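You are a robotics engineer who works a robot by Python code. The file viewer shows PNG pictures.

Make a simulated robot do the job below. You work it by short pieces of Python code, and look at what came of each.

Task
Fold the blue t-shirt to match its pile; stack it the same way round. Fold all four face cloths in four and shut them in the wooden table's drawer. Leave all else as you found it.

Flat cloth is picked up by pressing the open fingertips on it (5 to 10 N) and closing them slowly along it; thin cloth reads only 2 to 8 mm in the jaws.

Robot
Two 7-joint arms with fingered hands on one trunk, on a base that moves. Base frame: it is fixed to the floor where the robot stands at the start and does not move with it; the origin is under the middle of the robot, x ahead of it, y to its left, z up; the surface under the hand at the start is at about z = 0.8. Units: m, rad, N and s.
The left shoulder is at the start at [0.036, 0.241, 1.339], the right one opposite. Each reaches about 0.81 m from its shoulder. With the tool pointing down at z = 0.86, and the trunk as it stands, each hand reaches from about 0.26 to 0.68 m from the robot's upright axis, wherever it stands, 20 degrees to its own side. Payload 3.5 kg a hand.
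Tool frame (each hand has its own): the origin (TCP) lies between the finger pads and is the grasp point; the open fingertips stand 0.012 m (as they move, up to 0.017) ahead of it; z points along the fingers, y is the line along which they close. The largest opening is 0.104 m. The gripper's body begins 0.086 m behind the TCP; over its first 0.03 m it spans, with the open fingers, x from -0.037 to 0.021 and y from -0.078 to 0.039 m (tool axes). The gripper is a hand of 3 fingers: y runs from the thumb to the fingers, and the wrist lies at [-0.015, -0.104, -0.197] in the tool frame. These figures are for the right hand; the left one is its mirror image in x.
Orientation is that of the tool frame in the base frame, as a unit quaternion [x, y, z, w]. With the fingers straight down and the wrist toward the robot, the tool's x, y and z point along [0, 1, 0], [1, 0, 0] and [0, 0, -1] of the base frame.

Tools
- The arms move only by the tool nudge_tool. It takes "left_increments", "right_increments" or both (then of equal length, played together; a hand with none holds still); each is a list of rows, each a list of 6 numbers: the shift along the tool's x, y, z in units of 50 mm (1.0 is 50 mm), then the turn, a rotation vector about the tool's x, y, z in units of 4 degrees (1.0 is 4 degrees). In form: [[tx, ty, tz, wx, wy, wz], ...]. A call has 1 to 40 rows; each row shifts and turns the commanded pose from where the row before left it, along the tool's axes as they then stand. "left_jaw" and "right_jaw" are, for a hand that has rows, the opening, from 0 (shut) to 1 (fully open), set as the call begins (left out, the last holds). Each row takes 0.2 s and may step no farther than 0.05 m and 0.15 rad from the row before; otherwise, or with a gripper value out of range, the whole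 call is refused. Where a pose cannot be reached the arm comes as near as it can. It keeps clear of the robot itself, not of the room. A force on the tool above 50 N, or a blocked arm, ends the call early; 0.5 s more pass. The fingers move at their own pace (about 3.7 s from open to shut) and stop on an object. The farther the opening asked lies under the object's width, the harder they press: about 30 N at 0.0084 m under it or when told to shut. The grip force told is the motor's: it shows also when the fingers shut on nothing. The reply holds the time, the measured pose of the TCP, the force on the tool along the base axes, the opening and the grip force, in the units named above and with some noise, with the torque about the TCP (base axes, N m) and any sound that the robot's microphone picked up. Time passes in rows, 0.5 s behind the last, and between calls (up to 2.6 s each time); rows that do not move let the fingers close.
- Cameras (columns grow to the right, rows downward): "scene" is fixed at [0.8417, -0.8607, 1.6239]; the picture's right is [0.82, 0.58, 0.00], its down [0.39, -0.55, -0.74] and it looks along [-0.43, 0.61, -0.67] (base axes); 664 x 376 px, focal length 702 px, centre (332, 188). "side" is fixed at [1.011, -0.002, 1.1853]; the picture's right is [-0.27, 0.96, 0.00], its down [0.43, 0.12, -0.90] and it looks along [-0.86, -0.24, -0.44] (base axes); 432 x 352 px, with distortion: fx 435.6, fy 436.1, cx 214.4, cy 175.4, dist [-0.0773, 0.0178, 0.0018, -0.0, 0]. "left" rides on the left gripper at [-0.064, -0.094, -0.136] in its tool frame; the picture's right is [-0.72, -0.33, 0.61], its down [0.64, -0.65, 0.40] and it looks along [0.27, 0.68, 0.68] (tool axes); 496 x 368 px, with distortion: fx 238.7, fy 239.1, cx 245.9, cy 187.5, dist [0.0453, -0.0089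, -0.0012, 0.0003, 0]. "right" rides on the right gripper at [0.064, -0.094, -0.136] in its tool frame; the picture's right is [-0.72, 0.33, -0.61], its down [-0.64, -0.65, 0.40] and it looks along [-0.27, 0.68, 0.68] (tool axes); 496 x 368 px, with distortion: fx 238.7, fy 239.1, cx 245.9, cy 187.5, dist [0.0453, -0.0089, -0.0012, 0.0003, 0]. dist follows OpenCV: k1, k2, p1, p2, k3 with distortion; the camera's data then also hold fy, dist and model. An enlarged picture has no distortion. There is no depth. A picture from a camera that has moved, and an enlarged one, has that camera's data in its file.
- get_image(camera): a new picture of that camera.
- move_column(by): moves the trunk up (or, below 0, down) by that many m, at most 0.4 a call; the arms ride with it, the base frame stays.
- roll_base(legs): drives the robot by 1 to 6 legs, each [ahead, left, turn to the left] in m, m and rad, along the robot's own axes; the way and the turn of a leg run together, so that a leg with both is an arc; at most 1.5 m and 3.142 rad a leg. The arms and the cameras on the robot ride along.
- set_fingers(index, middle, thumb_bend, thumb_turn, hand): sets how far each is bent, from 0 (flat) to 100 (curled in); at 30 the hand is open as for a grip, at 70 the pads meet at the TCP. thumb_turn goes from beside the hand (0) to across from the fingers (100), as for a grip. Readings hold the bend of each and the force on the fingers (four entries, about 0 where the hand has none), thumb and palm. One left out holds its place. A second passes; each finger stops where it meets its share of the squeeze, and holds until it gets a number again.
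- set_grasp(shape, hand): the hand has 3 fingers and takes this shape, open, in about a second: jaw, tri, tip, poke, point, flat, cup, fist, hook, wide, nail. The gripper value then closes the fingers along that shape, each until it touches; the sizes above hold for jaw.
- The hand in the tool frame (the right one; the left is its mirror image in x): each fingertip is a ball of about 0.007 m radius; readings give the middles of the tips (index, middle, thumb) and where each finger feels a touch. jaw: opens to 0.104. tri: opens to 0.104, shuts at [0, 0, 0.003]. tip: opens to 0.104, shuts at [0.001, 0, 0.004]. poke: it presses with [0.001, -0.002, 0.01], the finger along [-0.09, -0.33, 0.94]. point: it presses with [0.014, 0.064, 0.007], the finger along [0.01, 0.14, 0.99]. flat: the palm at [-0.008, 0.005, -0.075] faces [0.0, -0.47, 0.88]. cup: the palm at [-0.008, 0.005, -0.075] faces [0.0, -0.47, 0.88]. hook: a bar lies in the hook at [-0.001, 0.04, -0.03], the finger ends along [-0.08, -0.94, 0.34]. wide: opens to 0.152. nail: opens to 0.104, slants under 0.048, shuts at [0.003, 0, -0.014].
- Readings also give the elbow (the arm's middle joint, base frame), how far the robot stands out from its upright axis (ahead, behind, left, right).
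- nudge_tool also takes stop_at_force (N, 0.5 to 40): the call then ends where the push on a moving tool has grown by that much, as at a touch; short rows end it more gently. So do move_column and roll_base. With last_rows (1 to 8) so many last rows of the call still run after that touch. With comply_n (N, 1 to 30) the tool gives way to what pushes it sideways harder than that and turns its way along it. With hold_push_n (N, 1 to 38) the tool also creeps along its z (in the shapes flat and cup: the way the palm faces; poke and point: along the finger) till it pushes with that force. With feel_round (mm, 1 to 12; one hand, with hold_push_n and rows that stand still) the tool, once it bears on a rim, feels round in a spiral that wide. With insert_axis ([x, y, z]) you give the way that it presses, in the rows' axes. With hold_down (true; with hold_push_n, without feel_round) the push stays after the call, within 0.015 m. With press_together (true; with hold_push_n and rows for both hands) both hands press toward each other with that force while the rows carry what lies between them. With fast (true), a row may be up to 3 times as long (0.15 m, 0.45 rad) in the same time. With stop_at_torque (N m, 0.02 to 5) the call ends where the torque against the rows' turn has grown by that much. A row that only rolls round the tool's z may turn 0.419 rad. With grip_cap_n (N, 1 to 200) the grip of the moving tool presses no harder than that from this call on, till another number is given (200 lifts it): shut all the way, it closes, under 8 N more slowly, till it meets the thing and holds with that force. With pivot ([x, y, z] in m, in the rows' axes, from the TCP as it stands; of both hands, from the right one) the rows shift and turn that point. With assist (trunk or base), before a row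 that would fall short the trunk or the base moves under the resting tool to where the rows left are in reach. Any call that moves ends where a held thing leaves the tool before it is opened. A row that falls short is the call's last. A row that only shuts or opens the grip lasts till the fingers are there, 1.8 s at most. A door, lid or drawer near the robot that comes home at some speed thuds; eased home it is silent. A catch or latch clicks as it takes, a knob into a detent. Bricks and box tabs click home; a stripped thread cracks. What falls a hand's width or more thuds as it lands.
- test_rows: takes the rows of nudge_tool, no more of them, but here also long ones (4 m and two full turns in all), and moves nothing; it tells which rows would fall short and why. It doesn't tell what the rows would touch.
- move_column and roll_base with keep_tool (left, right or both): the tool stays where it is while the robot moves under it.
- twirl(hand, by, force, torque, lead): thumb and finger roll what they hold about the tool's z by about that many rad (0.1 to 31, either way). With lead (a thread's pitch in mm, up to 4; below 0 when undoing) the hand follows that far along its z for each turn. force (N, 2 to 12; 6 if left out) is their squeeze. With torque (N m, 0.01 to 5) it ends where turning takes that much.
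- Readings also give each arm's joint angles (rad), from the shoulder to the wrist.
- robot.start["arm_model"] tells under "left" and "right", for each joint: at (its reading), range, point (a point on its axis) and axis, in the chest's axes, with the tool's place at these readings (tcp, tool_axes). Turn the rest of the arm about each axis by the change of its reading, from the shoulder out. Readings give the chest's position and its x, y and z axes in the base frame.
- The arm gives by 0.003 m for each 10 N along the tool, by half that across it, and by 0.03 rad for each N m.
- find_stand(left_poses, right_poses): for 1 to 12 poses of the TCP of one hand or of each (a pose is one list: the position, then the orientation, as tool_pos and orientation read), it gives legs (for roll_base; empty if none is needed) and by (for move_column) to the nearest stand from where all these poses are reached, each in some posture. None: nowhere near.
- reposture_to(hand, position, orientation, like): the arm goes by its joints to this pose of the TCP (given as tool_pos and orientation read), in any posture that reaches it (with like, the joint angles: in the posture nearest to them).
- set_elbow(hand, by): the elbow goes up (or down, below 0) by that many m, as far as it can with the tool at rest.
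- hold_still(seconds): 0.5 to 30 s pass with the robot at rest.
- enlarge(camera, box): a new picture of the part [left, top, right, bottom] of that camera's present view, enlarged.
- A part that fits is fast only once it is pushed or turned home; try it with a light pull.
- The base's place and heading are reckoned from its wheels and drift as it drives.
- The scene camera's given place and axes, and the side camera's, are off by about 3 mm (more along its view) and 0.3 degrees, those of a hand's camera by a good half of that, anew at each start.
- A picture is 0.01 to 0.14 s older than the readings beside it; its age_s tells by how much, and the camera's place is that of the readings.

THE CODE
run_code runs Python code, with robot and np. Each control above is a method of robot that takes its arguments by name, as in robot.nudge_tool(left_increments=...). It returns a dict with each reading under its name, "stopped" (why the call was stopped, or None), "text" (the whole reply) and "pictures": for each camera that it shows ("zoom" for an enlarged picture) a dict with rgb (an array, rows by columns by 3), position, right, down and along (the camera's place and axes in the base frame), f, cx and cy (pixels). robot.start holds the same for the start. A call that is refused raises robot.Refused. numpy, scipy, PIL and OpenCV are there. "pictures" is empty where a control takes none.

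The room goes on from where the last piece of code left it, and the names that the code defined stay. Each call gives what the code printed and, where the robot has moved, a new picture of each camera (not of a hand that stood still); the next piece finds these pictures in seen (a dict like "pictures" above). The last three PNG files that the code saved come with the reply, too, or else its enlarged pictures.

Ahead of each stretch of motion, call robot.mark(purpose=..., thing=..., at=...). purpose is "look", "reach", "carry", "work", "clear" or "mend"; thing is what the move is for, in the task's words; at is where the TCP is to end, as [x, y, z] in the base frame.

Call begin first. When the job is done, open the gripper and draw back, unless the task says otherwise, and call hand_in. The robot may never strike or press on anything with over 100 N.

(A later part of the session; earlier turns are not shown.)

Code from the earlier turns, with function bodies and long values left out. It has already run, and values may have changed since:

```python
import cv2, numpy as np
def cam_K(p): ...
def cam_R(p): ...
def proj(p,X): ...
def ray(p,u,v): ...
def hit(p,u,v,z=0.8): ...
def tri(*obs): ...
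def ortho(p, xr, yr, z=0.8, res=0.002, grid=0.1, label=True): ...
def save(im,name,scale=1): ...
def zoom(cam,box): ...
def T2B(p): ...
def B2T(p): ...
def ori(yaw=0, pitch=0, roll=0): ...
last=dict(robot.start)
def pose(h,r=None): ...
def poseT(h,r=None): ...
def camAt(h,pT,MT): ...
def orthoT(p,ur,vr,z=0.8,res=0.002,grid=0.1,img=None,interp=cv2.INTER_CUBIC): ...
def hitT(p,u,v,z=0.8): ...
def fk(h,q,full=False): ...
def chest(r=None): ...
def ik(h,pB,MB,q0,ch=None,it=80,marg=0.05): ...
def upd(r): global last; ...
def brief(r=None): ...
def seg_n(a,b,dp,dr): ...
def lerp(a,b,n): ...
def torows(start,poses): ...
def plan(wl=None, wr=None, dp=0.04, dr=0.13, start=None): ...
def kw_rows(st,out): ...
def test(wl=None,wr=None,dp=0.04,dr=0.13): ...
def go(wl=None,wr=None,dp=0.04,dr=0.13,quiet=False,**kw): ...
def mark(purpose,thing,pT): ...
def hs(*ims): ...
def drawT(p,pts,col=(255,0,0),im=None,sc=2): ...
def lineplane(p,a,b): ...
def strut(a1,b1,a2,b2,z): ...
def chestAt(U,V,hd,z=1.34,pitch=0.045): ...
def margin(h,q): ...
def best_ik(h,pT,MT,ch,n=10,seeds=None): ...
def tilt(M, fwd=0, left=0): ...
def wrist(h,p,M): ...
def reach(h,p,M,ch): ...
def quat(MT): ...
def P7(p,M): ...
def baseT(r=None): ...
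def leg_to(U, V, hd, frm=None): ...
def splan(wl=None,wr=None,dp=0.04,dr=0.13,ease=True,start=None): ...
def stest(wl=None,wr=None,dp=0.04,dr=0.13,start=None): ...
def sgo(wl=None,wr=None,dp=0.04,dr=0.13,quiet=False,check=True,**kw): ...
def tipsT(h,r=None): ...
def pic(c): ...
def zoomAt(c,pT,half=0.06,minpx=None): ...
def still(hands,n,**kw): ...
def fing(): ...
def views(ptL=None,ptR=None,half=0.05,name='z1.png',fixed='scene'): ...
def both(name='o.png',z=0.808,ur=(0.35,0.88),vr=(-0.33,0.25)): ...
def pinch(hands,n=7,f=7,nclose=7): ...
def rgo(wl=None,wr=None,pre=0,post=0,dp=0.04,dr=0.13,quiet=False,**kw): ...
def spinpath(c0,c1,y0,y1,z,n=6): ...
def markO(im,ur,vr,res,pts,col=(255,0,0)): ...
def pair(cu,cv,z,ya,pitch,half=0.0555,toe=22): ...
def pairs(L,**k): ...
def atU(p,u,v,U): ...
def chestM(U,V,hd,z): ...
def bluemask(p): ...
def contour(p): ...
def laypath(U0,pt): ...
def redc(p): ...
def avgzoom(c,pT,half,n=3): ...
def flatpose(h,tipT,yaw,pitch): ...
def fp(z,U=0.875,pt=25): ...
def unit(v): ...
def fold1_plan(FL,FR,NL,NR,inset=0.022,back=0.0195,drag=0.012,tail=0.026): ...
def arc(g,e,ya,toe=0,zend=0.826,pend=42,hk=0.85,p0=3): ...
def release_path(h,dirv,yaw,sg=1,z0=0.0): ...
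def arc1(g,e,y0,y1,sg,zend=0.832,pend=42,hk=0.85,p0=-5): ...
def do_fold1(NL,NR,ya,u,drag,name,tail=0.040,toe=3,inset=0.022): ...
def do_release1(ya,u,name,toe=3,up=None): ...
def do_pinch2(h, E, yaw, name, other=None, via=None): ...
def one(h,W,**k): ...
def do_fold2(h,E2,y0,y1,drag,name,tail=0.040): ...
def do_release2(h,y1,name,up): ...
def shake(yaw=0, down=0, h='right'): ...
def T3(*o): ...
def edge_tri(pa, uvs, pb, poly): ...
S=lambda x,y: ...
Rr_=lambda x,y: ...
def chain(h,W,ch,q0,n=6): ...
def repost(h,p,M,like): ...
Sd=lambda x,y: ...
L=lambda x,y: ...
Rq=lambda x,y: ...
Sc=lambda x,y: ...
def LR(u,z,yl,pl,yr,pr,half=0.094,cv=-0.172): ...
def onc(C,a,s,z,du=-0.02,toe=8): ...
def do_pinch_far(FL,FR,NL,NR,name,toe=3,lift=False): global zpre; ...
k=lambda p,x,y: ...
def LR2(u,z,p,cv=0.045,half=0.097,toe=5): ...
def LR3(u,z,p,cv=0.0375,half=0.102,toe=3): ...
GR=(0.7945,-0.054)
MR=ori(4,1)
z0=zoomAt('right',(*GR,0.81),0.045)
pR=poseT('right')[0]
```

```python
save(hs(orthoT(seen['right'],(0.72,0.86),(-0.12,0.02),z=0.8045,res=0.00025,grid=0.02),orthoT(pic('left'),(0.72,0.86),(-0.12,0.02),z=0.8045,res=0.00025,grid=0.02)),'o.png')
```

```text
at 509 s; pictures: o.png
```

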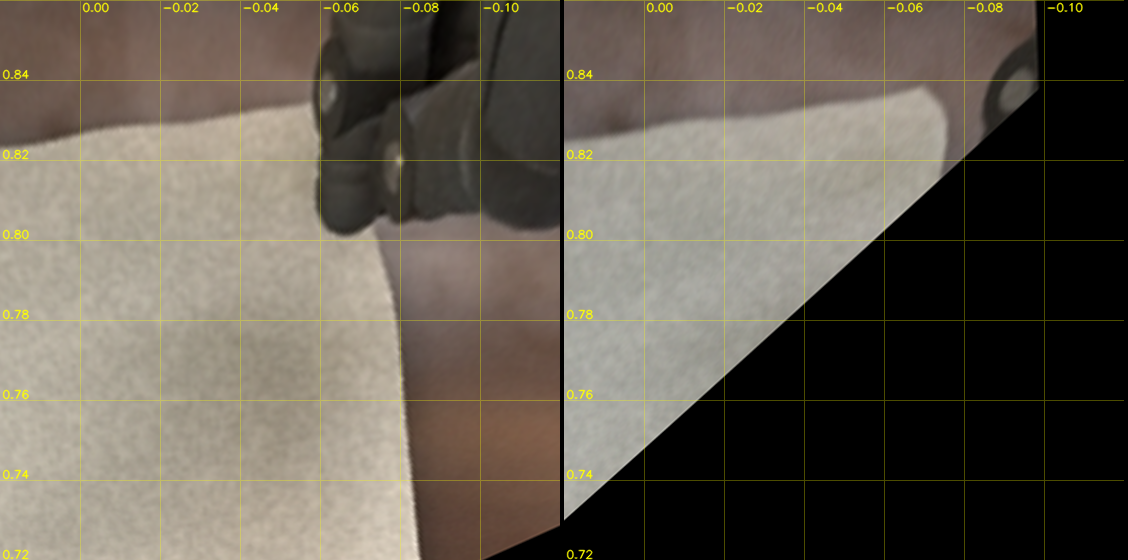

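```python
GR=(0.8015,-0.0505); MR=ori(6,2)
one('right',[((*GR,0.838),MR),((*GR,0.819),MR)],pre=3,dp=0.01,right_jaw=0.32,quiet=True)
z0=zoomAt('right',(*GR,0.81),0.045); print(tipsT('right'))
still(('right',),6,hold_push_n=7); still(('right',),9,hold_push_n=7,right_jaw=0.0,grip_cap_n=15); brief(); fing()
save(hs(z0['rgb'],zoomAt('right',(*GR,0.81),0.04)['rgb'],zoomAt('side',(*GR,0.81),0.03)['rgb']),'a.png',1.3)
```

```text
[[ 0.82453385 -0.0411251   0.81496458]
 [ 0.82698615 -0.05886259  0.8157568 ]
 [ 0.77689508 -0.05320096  0.81526639]]
t=516.1 stop=None base=[0.1634, -0.0263, -0.352] chest=[0.2119, -0.0442, 1.1925]
 left T=[0.7822 0.14   0.8509] ypr=[-2.6 -2.8  0.2] F=[0.3, 0.0, -0.5] w=0.0000 g=30.3 q=[1.154, 0.415, -1.215, 1.449, 0.492, -1.189, 0.988]
 right T=[ 0.8018 -0.0497  0.8145] ypr=[ 6.  -2.2 -0.1] F=[-0.7, 0.6, 6.8] w=0.0000 g=14.7 q=[0.979, 0.195, -0.916, 1.204, 0.318, -1.114, 0.696]
   left bend [70.0, 72.0, 69.0, 100.0] ff [0.1, 0.1, 0.0, 0.0, 0.0, 0.0] tips [[0.7855, 0.1336, 0.8475], [0.7813, 0.1522, 0.8482], [0.7716, 0.1401, 0.8478]]
   right bend [70.0, 71.0, 67.0, 100.0] ff [0.1, 0.1, 0.0, 0.1, 0.0, 0.0] tips [[0.8044, -0.0465, 0.8105], [0.8059, -0.0595, 0.8105], [0.7893, -0.0522, 0.8104]]
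at 516 s; pictures: scene, right, side, a.png
```

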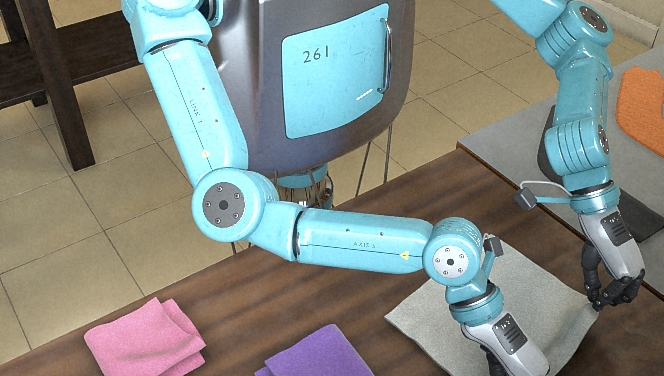

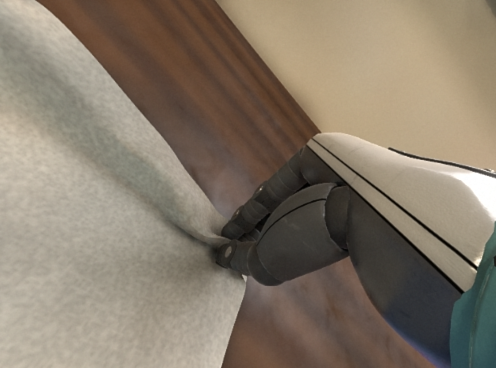

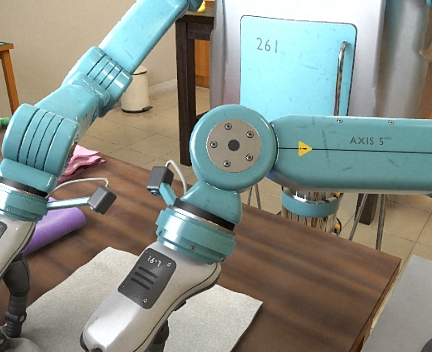

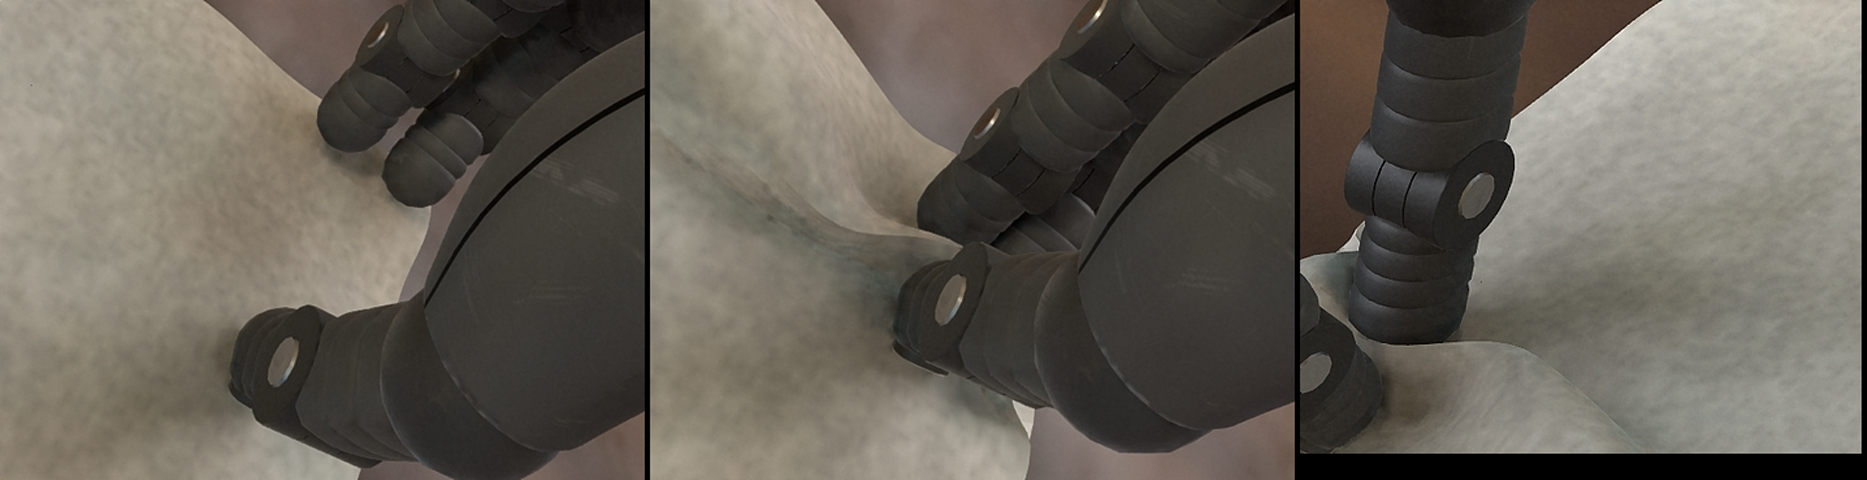

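```python
za=zoomAt('side',(0.60,0.15,0.81),0.04); zb=zoomAt('side',(0.61,-0.08,0.81),0.04); zc=zoomAt('scene',(0.61,-0.08,0.81),0.04)
save(hs(za['rgb'],zb['rgb'],zc['rgb']),'a.png',1.2)
ur,vr=(0.53,0.86),(-0.14,0.2)
save(hs(orthoT(pic('scene'),ur,vr,z=0.8045,res=0.0005,grid=0.02),orthoT(pic('side'),ur,vr,z=0.8045,res=0.0005,grid=0.02)),'o.png')
```

```text
at 516 s; pictures: a.png, o.png
```

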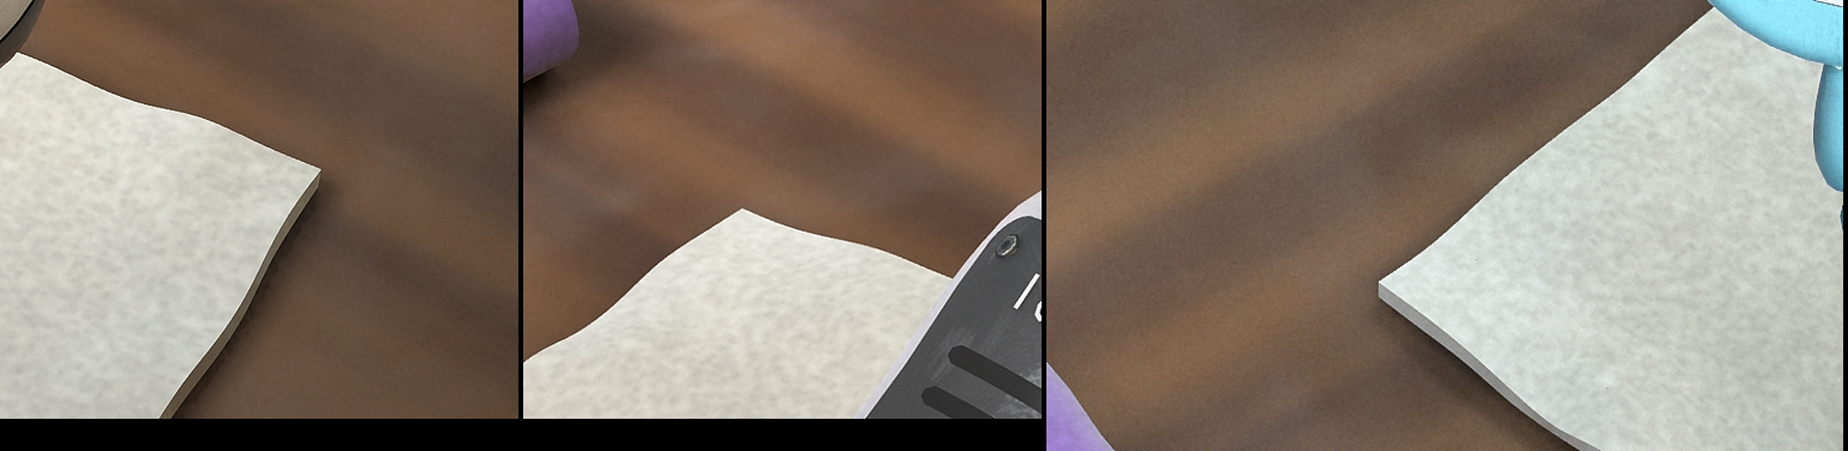

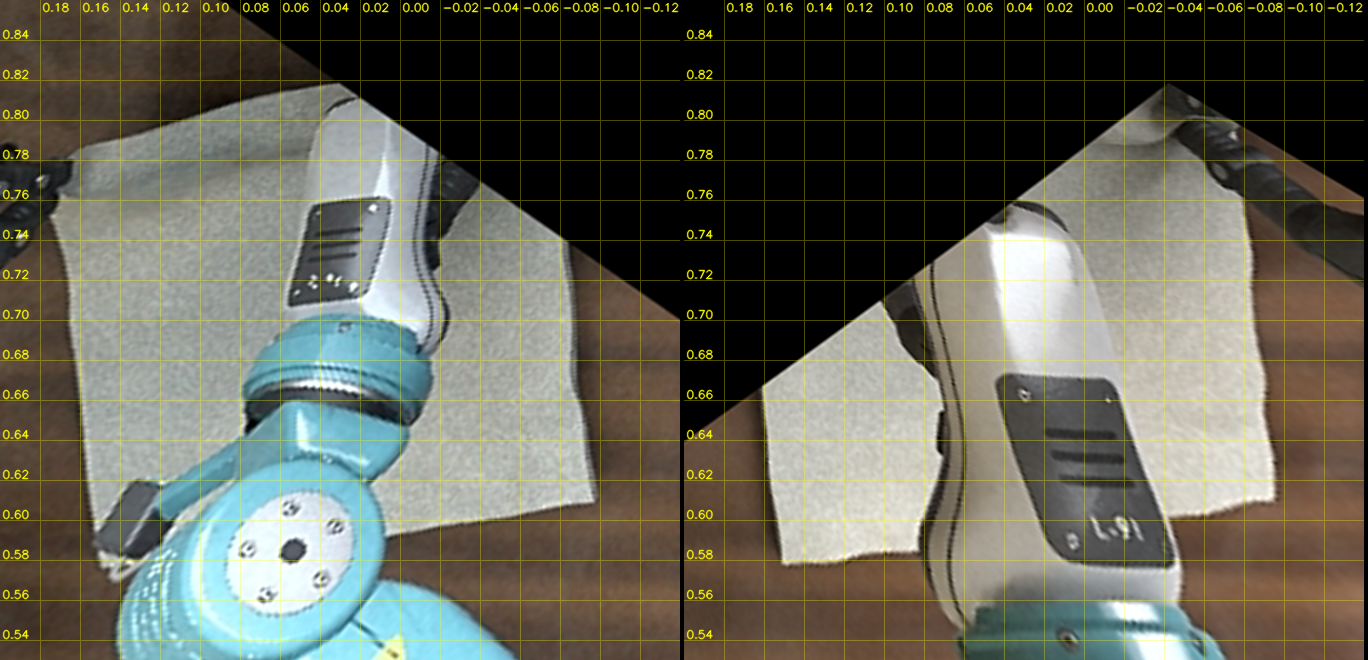

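```python
NL,NR=(0.573,0.149),(0.604,-0.097); ya=7.2; u=np.array([np.cos(np.radians(ya)),np.sin(np.radians(ya))])
do_fold1(NL,NR,ya,u,{'left':0.0,'right':0.011},'the beige cloth',tail=0.029,inset=0.023)
print(last['stopped'])
pL,pR=poseT('left')[0],poseT('right')[0]
save(np.vstack([hs(zoomAt('side',pL,0.05)['rgb'],zoomAt('side',pR,0.05)['rgb']),hs(zoomAt('left',pL,0.05)['rgb'][:352,:432],zoomAt('right',pR,0.05)['rgb'][:352,64:])]),'a.png',1.6)
```

```text
t=519.6 stop=None base=[0.1634, -0.0263, -0.352] chest=[0.2124, -0.0444, 1.1926]
 left T=[0.6045 0.1298 0.8303] ypr=[  4.2 -41.9  -0.4] F=[-2.3, -0.1, -0.6] w=0.0000 g=30.2 q=[0.747, 0.548, -1.676, 2.037, -0.81, -1.646, 1.712]
 right T=[ 0.6407 -0.0694  0.8271] ypr=[ 10.3 -41.6   0.1] F=[3.0, -1.2, 0.5] w=0.0000 g=14.8 q=[0.26, 0.574, -0.963, 2.007, -0.878, -0.864, 1.382]
None
at 520 s; pictures: scene, right, left, side, a.png
```

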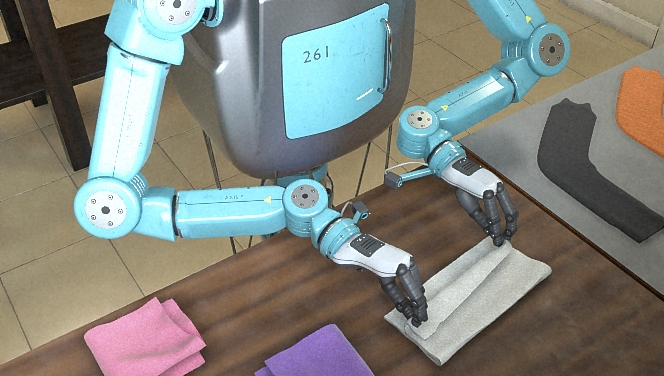

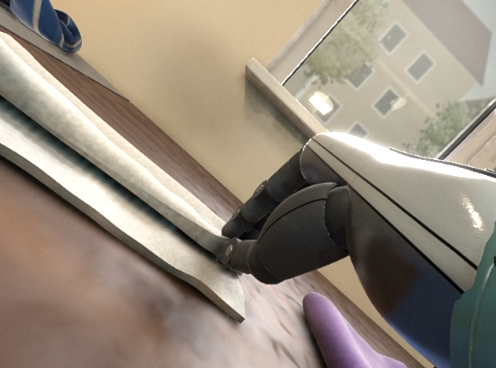

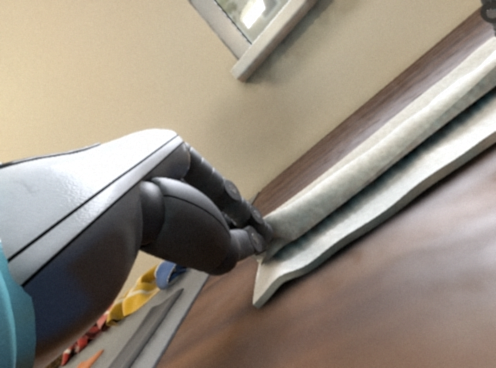

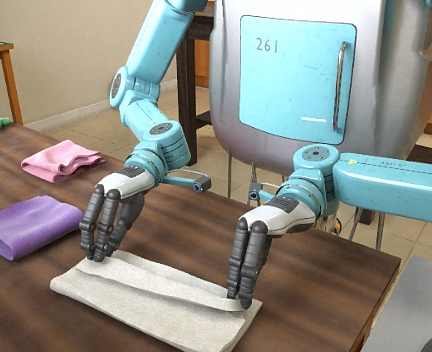

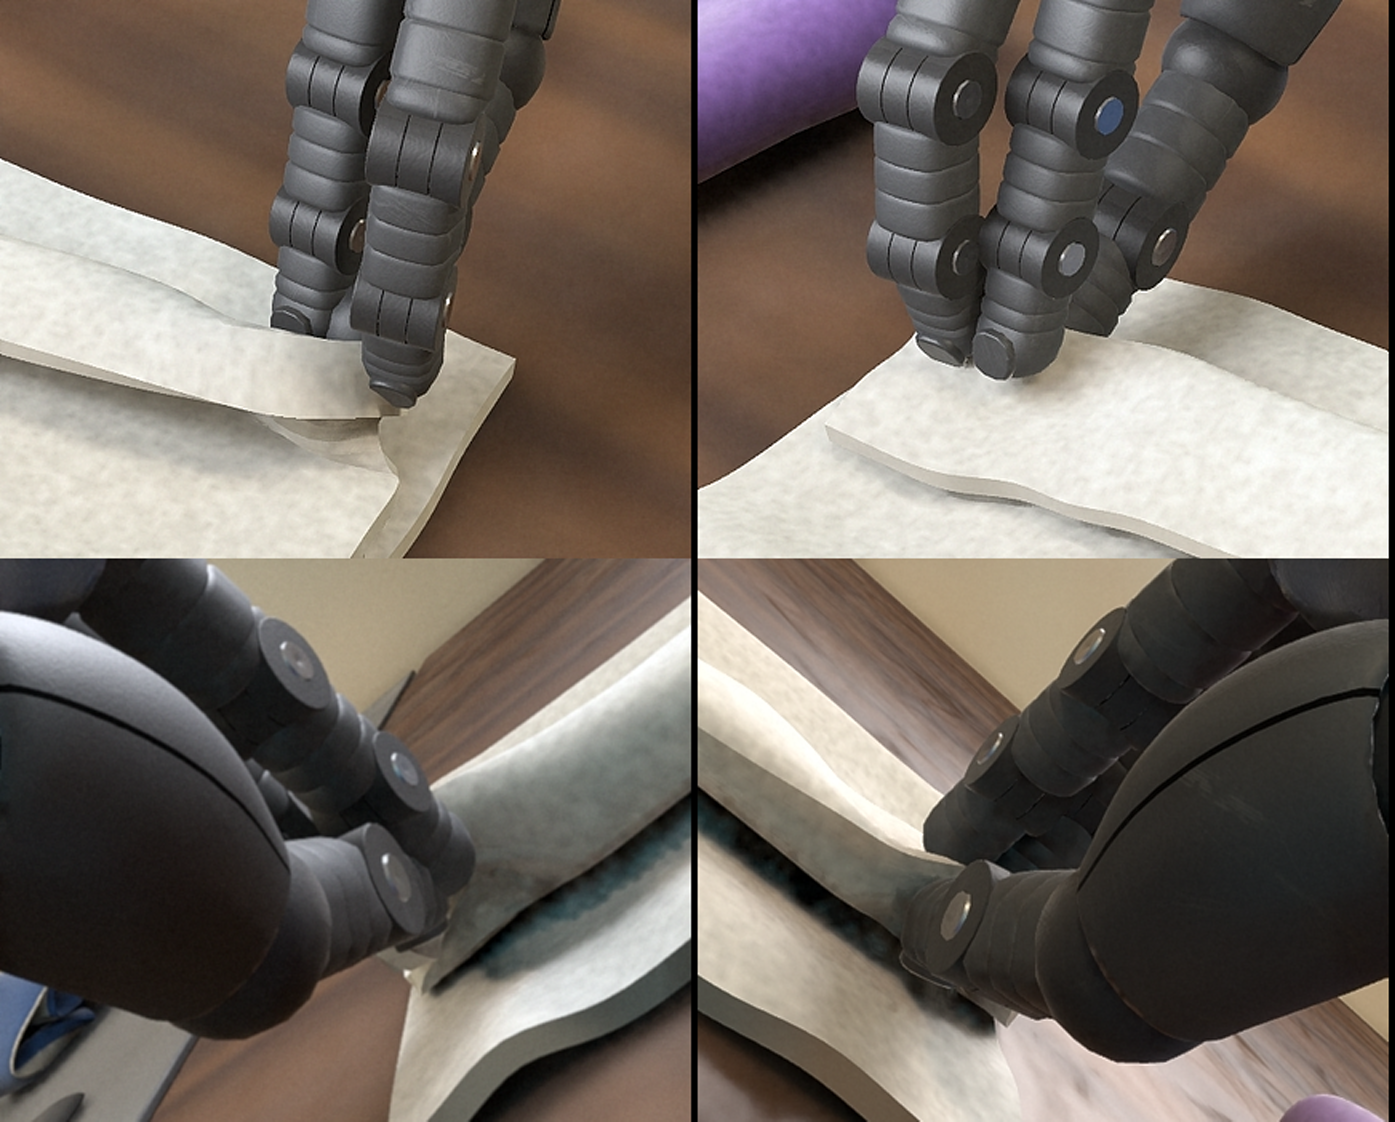

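```python
up={'left':((0.59,0.19,0.94),ori(-20,5)),'right':((0.615,-0.06,0.94),ori(28,5))}
zs=do_release1(ya,u,'the beige cloth',up=up)
ur,vr=(0.54,0.78),(-0.13,0.20)
save(np.vstack([hs(orthoT(pic('left'),ur,vr,z=0.809,res=0.0005,grid=0.02),orthoT(pic('right'),ur,vr,z=0.809,res=0.0005,grid=0.02)),hs(orthoT(pic('scene'),ur,vr,z=0.809,res=0.0005,grid=0.02),orthoT(pic('side'),ur,vr,z=0.809,res=0.0005,grid=0.02))]),'o.png')
save(hs(zoomAt('side',[0.63,0.15,0.81],0.05)['rgb'],zoomAt('scene',[0.65,-0.08,0.81],0.06)['rgb']),'a.png',1.6)
```

```text
t=526.3 stop=None base=[0.1634, -0.0263, -0.352] chest=[0.2125, -0.0444, 1.1921]
 left T=[0.5896 0.1907 0.9394] ypr=[-20.   -4.9  -0.3] F=[0.0, -0.3, -0.2] w=0.0339 g=0.0 q=[1.025, 0.977, -1.086, 2.435, 0.646, -1.354, 0.99]
 right T=[ 0.6157 -0.0602  0.9404] ypr=[27.7 -4.7  0.3] F=[0.6, -0.1, 0.0] w=0.0358 g=0.0 q=[0.81, 0.565, -0.794, 2.262, 0.578, -1.552, 0.63]
at 526 s; pictures: scene, right, left, side, o.png, a.png
```

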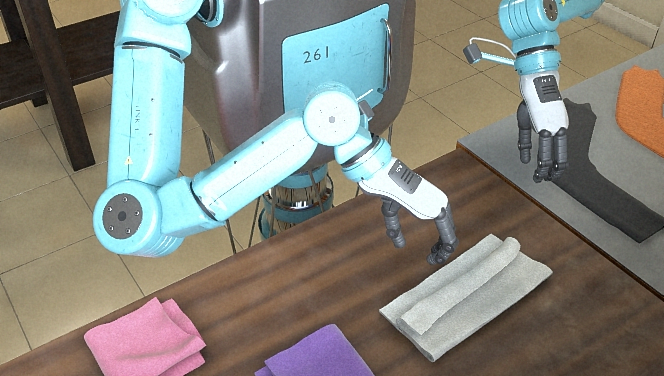

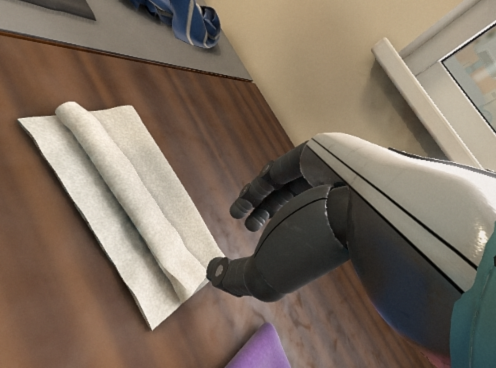

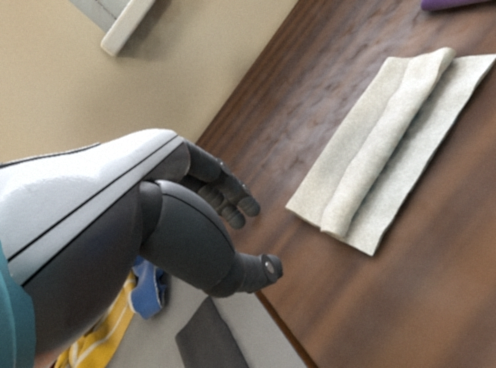

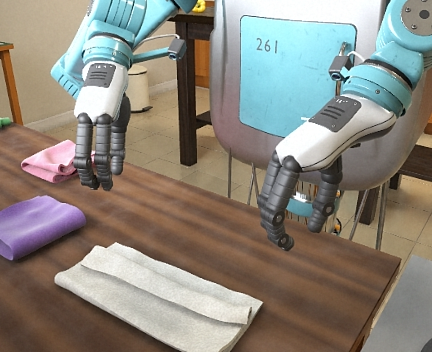

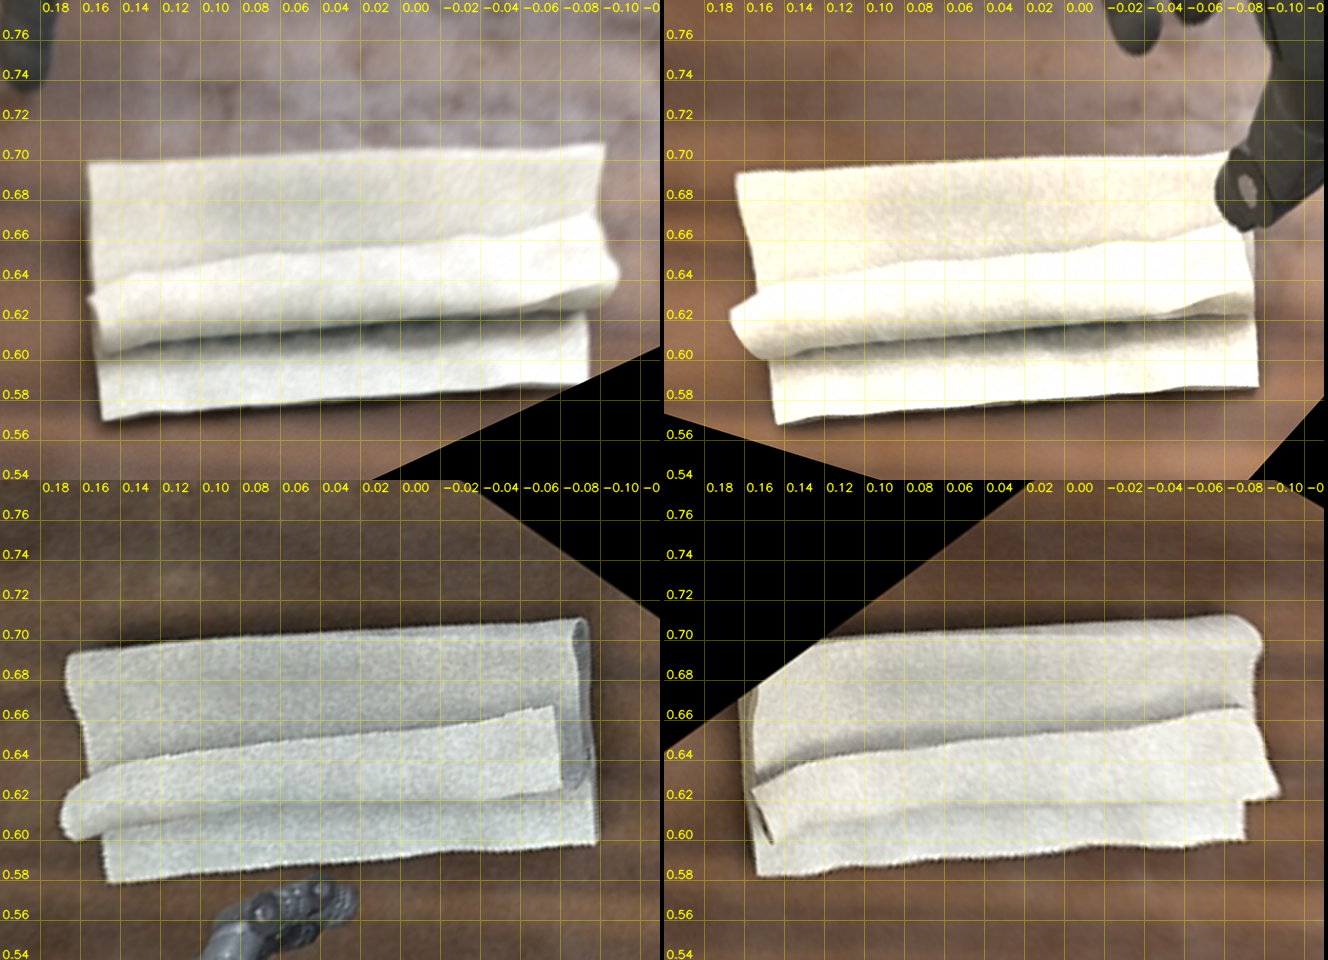

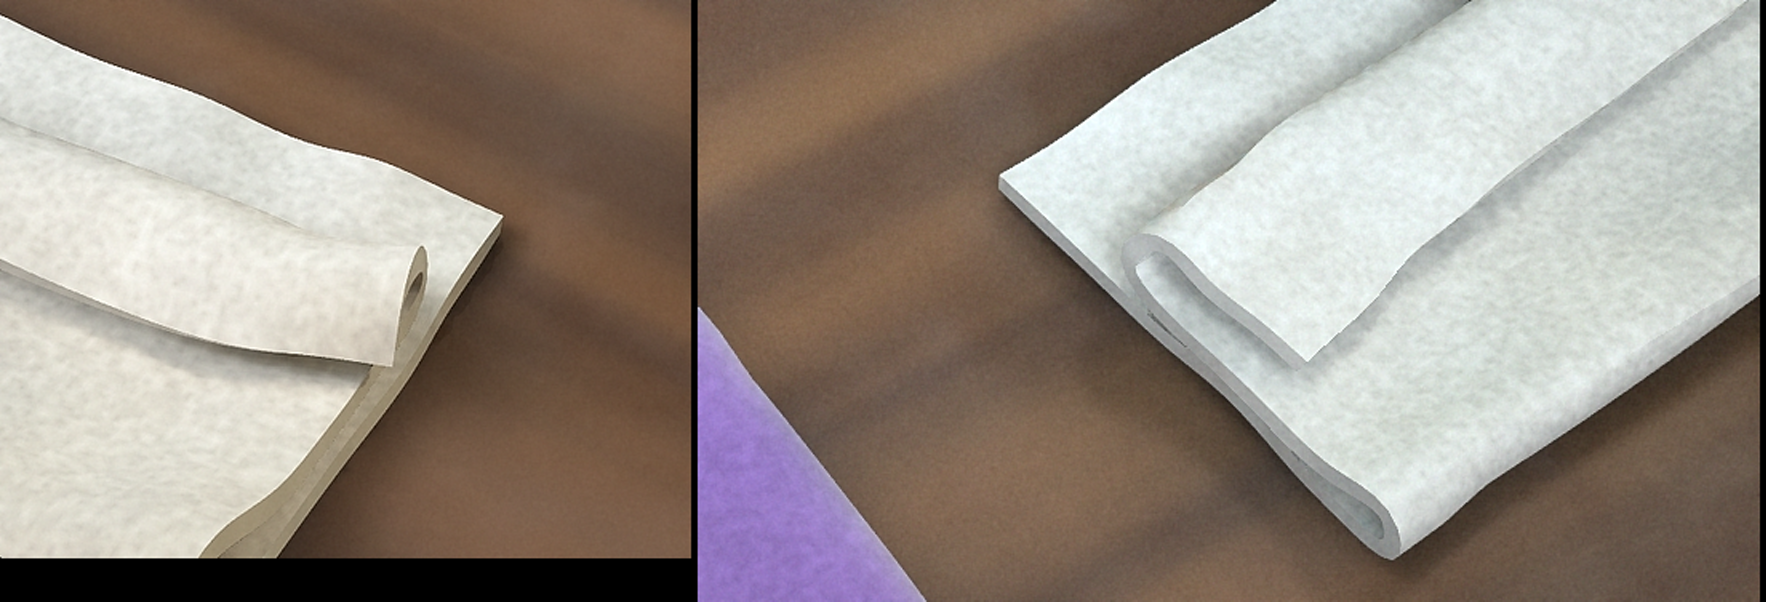

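```python
def fpose(h,F,M,j):
    s=-1 if h=='right' else 1
    return (np.array(F)-M@np.array([s*0.0025,0.007+0.052*j,0.0035]),M)
j=0.55; ML=ori(4.5-11,-18); MR=ori(4.5+11,-18)
def sw(h,U,V,M):
    d=np.array([np.cos(np.radians(4.5)),np.sin(np.radians(4.5))]); q=lambda s,z:(U+s*d[0],V+s*d[1],z)
    return [fpose(h,q(0.022,0.86),M,j),fpose(h,q(0.018,0.8185),M,j)],[fpose(h,q(-0.01,0.818),M,j),fpose(h,q(-0.04,0.819),M,j),fpose(h,q(-0.066,0.822),M,j)]
aL,bL=sw('left',0.642,0.118,ML); aR,bR=sw('right',0.663,-0.055,MR)
if stest(aL+bL,aR+bR,dp=0.03):
    mark('mend','the hem of the beige cloth',aL[-1][0])
    rgo(aL,aR,dp=0.025,left_jaw=j,right_jaw=j,quiet=True); print(tipsT('left')[:2],tipsT('right')[:2])
    z0=hs(zoomAt('side',(0.65,0.118,0.815),0.04)['rgb'],zoomAt('side',(0.67,-0.055,0.815),0.04)['rgb'])
    rgo(bL,bR,dp=0.011)
    save(np.vstack([z0,hs(zoomAt('side',(0.60,0.118,0.815),0.05)['rgb'],zoomAt('side',(0.62,-0.055,0.815),0.05)['rgb'])]),'a.png',1.5)
```

```text
10 rows: ['every row is in reach']
[[0.65805275 0.11178641 0.81793042]
 [0.66105612 0.12815174 0.81753572]] [[ 0.67799047 -0.04499721  0.81783202]
 [ 0.68257661 -0.06126551  0.81695466]]
t=530.4 stop=None base=[0.1634, -0.0263, -0.352] chest=[0.2124, -0.0444, 1.1922]
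 left T=[0.5436 0.1137 0.8364] ypr=[-6.4 17.9 -0.1] F=[1.7, -0.4, -0.1] w=0.0568 g=0.1 q=[0.981, 0.539, -1.276, 2.124, 0.658, -1.686, 1.265]
 right T=[ 0.5654 -0.0662  0.8367] ypr=[15.4 18.2 -0. ] F=[-0.2, -0.1, 0.5] w=0.0559 g=0.0 q=[0.735, 0.463, -0.927, 2.063, 0.559, -1.747, 0.806]
at 530 s; pictures: scene, right, left, side, a.png
```

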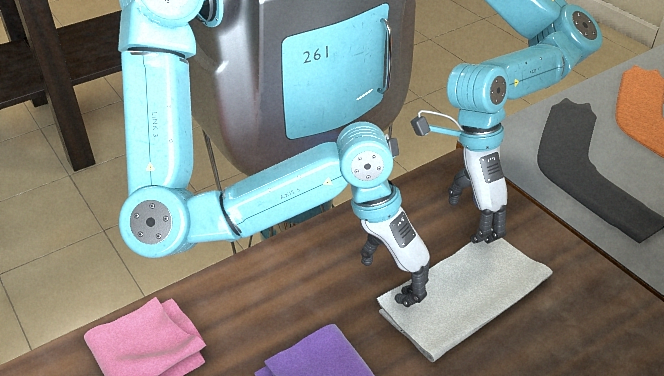

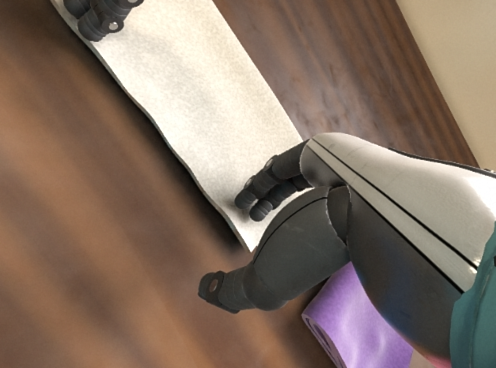

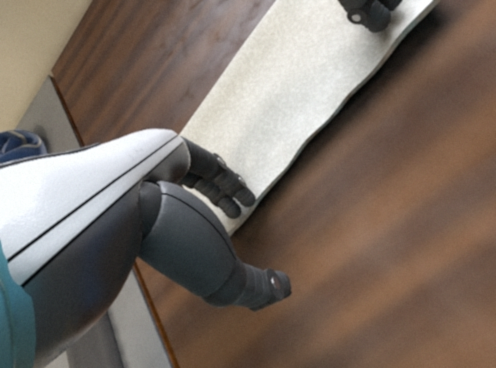

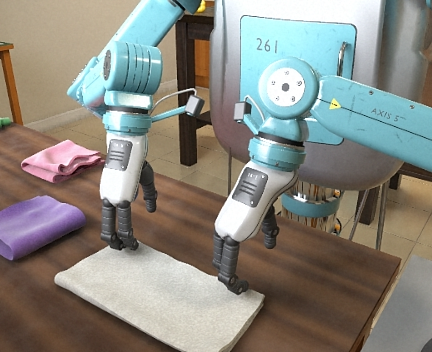

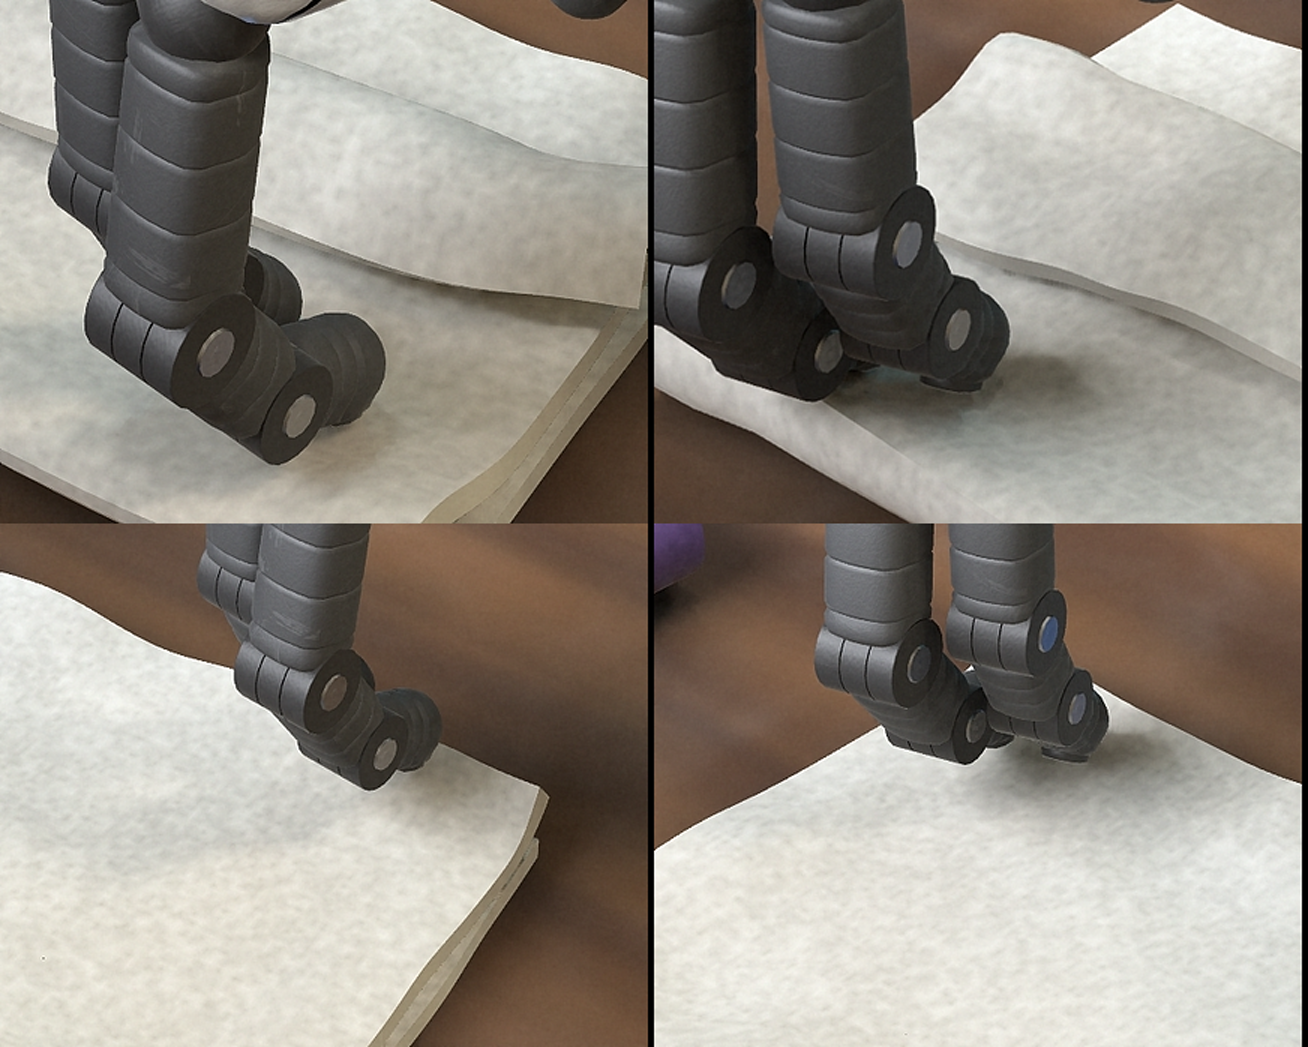

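```python
ur,vr=(0.54,0.74),(-0.13,0.20)
save(np.vstack([hs(orthoT(seen['left'],ur,vr,z=0.809,res=0.0005,grid=0.02),orthoT(seen['right'],ur,vr,z=0.809,res=0.0005,grid=0.02)),hs(orthoT(pic('scene'),ur,vr,z=0.809,res=0.0005,grid=0.02),orthoT(pic('side'),ur,vr,z=0.809,res=0.0005,grid=0.02))]),'o.png')
save(hs(zoomAt('side',[0.62,0.15,0.81],0.05)['rgb'],zoomAt('scene',[0.63,-0.09,0.81],0.06)['rgb']),'a.png',1.5)
```

```text
at 530 s; pictures: o.png, a.png
```

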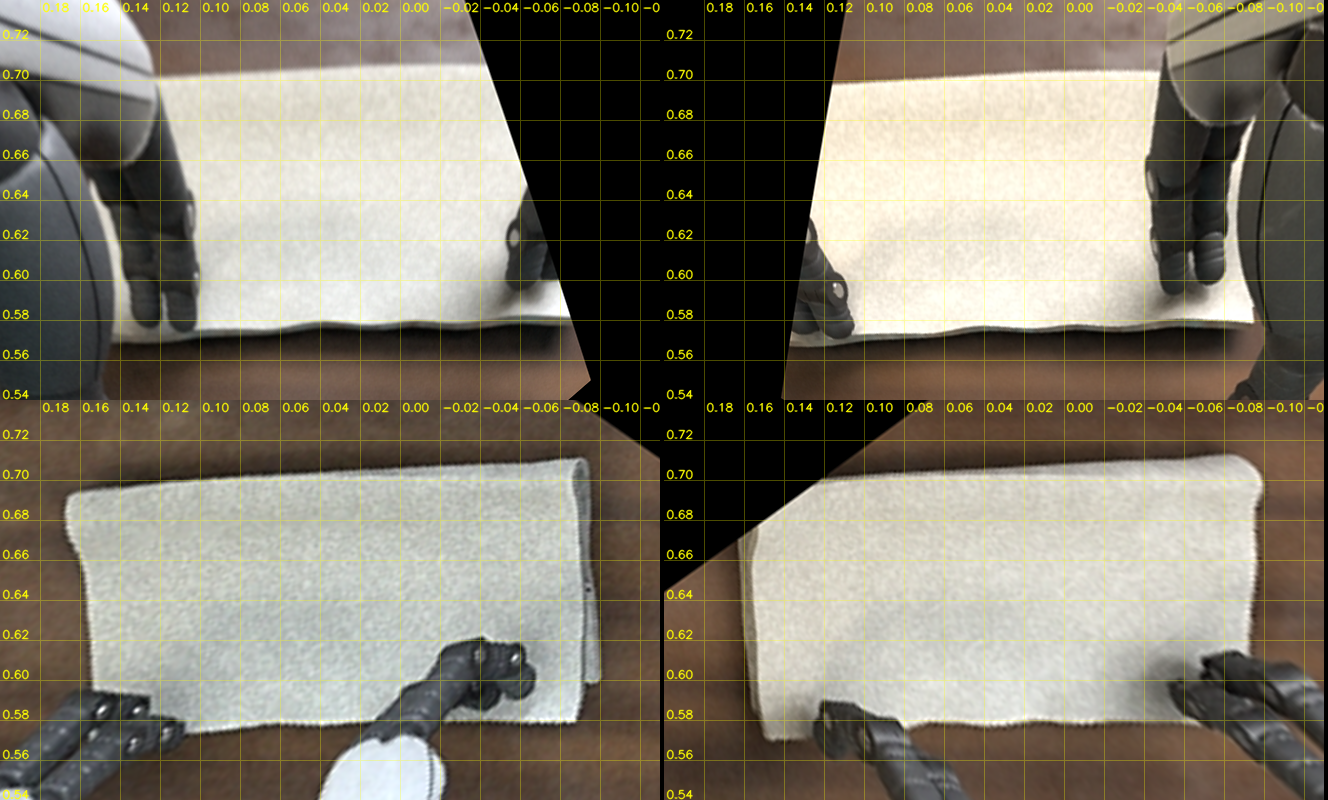

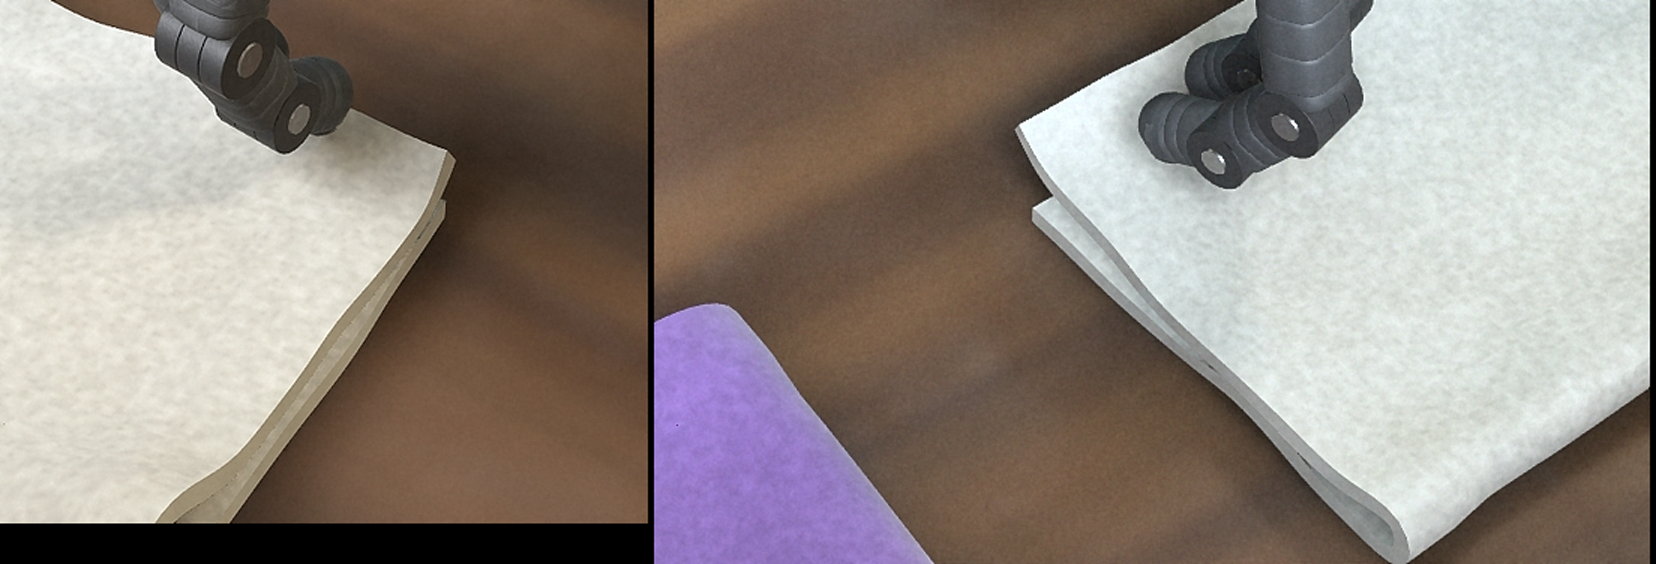

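```python
def do_pinch2(h,E,yaw,name,other=None,via=None,**kw):
    o=np.array([np.cos(np.radians(yaw)),np.sin(np.radians(yaw))]); G=np.array(E)-0.016*o
    mark('reach','the end of '+name,(*G,0.815))
    Wh=list(via)+[((*G,0.85),ori(yaw,-5)),((*G,0.82),ori(yaw,-5))]
    k={h+'_jaw':0.27}
    rgo(*((Wh,other) if h=='left' else (other,Wh)),dp=0.03,**k)
    mark('work','pinch '+name,(*G,0.814))
    still((h,),7,hold_push_n=7); t0=tipsT(h)
    still((h,),7,hold_push_n=7,**{h+'_jaw':0.0},**kw); brief()
    d=float((tipsT(h)[2]-t0[2])[:2]@o); print('drag',d,'bend',last[h+'_bend']); return d
pl=poseT('left')[0]; pr=poseT('right')[0]
other=[(pl+[0,0.01,0.04],ori(-8,-10)),((0.55,0.27,0.96),ori(-15,5)),((0.55,0.35,0.99),ori(-15,10)),((0.55,0.36,0.99),ori(-15,10))]
d2=do_pinch2('right',(0.628,0.153),94,'the beige cloth',other=other,via=[(pr+[0.003,0.005,0.035],ori(22,-12)),((0.61,0.06,0.89),ori(70,-5))],grip_cap_n=22)
save(hs(zoomAt('scene',[0.63,0.135,0.82],0.05)['rgb'],zoomAt('right',[0.63,0.137,0.815],0.04)['rgb']),'a.png',1.5)
save(hs(orthoT(pic('scene'),ur,vr,z=0.809,res=0.0005,grid=0.02),orthoT(pic('side'),ur,vr,z=0.809,res=0.0005,grid=0.02)),'o.png')
```

```text
Traceback (most recent call last):
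  File "code164", line 13, in <module>
    d2=do_pinch2('right',(0.628,0.153),94,'the beige cloth',other=other,via=[(pr+[0.003,0.005,0.035],ori(22,-12)),((0.61,0.06,0.89),ori(70,-5))],grip_cap_n=22)
  File "code164", line 6, in do_pinch2
    rgo(*((Wh,other) if h=='left' else (other,Wh)),dp=0.03,**k)
    ~~~^^^^^^^^^^^^^^^^^^^^^^^^^^^^^^^^^^^^^^^^^^^^^^^^^^^^^^^^
  File "code29", line 5, in rgo
    if 'every row is in reach' not in t: raise RuntimeError(t)
                                         ^^^^^^^^^^^^^^^^^^^^^
RuntimeError: left hand would fall short: row 6, 7, 8, 9, 10, 11, 12 (row 6: joint 4 at its end (1 is at the shoulder); short by 0.02 m and 0.035 rad; the last pose is in reach with the trunk moved by 0.05 m; with assist the robot looks for a place from which the rows are in reach)
left fingertips at the last pose, as now bent (base frame): [[0.665, 0.123, 0.993], [0.676, 0.137, 0.994], [0.61, 0.169, 0.982]]
right fingertips at the last pose, as now bent (base frame): [[0.643, -0.053, 0.814], [0.659, -0.058, 0.814], [0.629, -0.123, 0.821]]
at 530 s; pictures: scene, side
```

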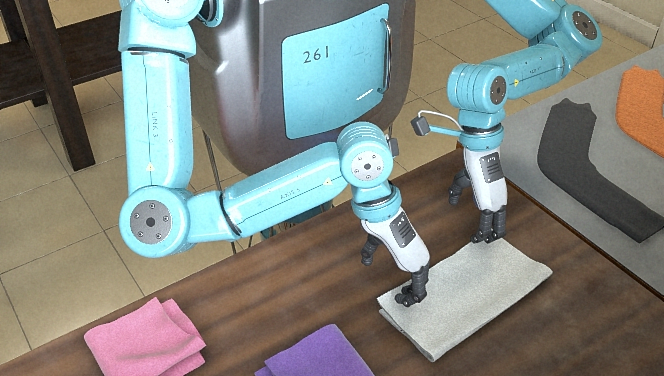

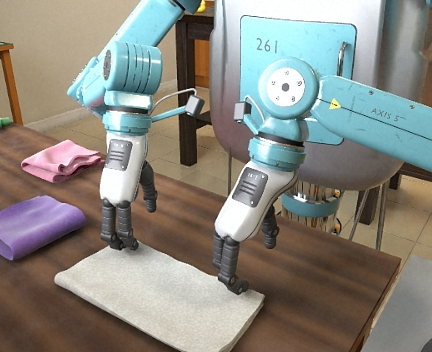

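```python
other=[(pl+[0.005,0.01,0.04],ori(-8,-10)),((0.60,0.26,0.94),ori(-15,0)),((0.62,0.33,0.97),ori(-15,3)),((0.62,0.34,0.97),ori(-15,3))]
d2=do_pinch2('right',(0.628,0.153),94,'the beige cloth',other=other,via=[(pr+[0.003,0.005,0.035],ori(22,-12)),((0.61,0.06,0.89),ori(70,-5))],grip_cap_n=22)
save(hs(zoomAt('scene',[0.63,0.135,0.82],0.05)['rgb'],zoomAt('right',[0.63,0.137,0.815],0.04)['rgb']),'a.png',1.5)
save(hs(orthoT(pic('scene'),ur,vr,z=0.809,res=0.0005,grid=0.02),orthoT(pic('side'),ur,vr,z=0.809,res=0.0005,grid=0.02)),'o.png')
```

```text
t=533.4 stop=None base=[0.1634, -0.0263, -0.352] chest=[0.2126, -0.0444, 1.1919]
 left T=[0.6201 0.3394 0.9705] ypr=[-15.   -2.9   0.2] F=[0.2, 0.0, -0.1] w=0.0568 g=0.0 q=[1.028, 1.408, -0.941, 2.257, 1.054, -1.021, 0.661]
 right T=[0.6299 0.1376 0.8205] ypr=[93.7  4.9  0.2] F=[0.3, 0.0, 0.9] w=0.0274 g=0.0 q=[1.1, -0.024, -1.175, 1.152, 1.189, -1.187, -0.665]
t=538.0 stop=None base=[0.1634, -0.0263, -0.352] chest=[0.2121, -0.0445, 1.192]
 left T=[0.6198 0.3391 0.9709] ypr=[-15.   -3.    0.3] F=[0.0, 0.0, 0.1] w=0.0568 g=0.0 q=[1.028, 1.408, -0.941, 2.257, 1.054, -1.023, 0.663]
 right T=[0.6299 0.1363 0.8142] ypr=[93.5  5.   0.1] F=[0.0, -0.8, 6.7] w=0.0000 g=22.1 q=[1.091, -0.026, -1.176, 1.14, 1.183, -1.176, -0.675]
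drag 0.006203430549178581 bend [71.0, 72.0, 63.0, 100.0]
at 538 s; pictures: scene, right, left, side, a.png, o.png
```

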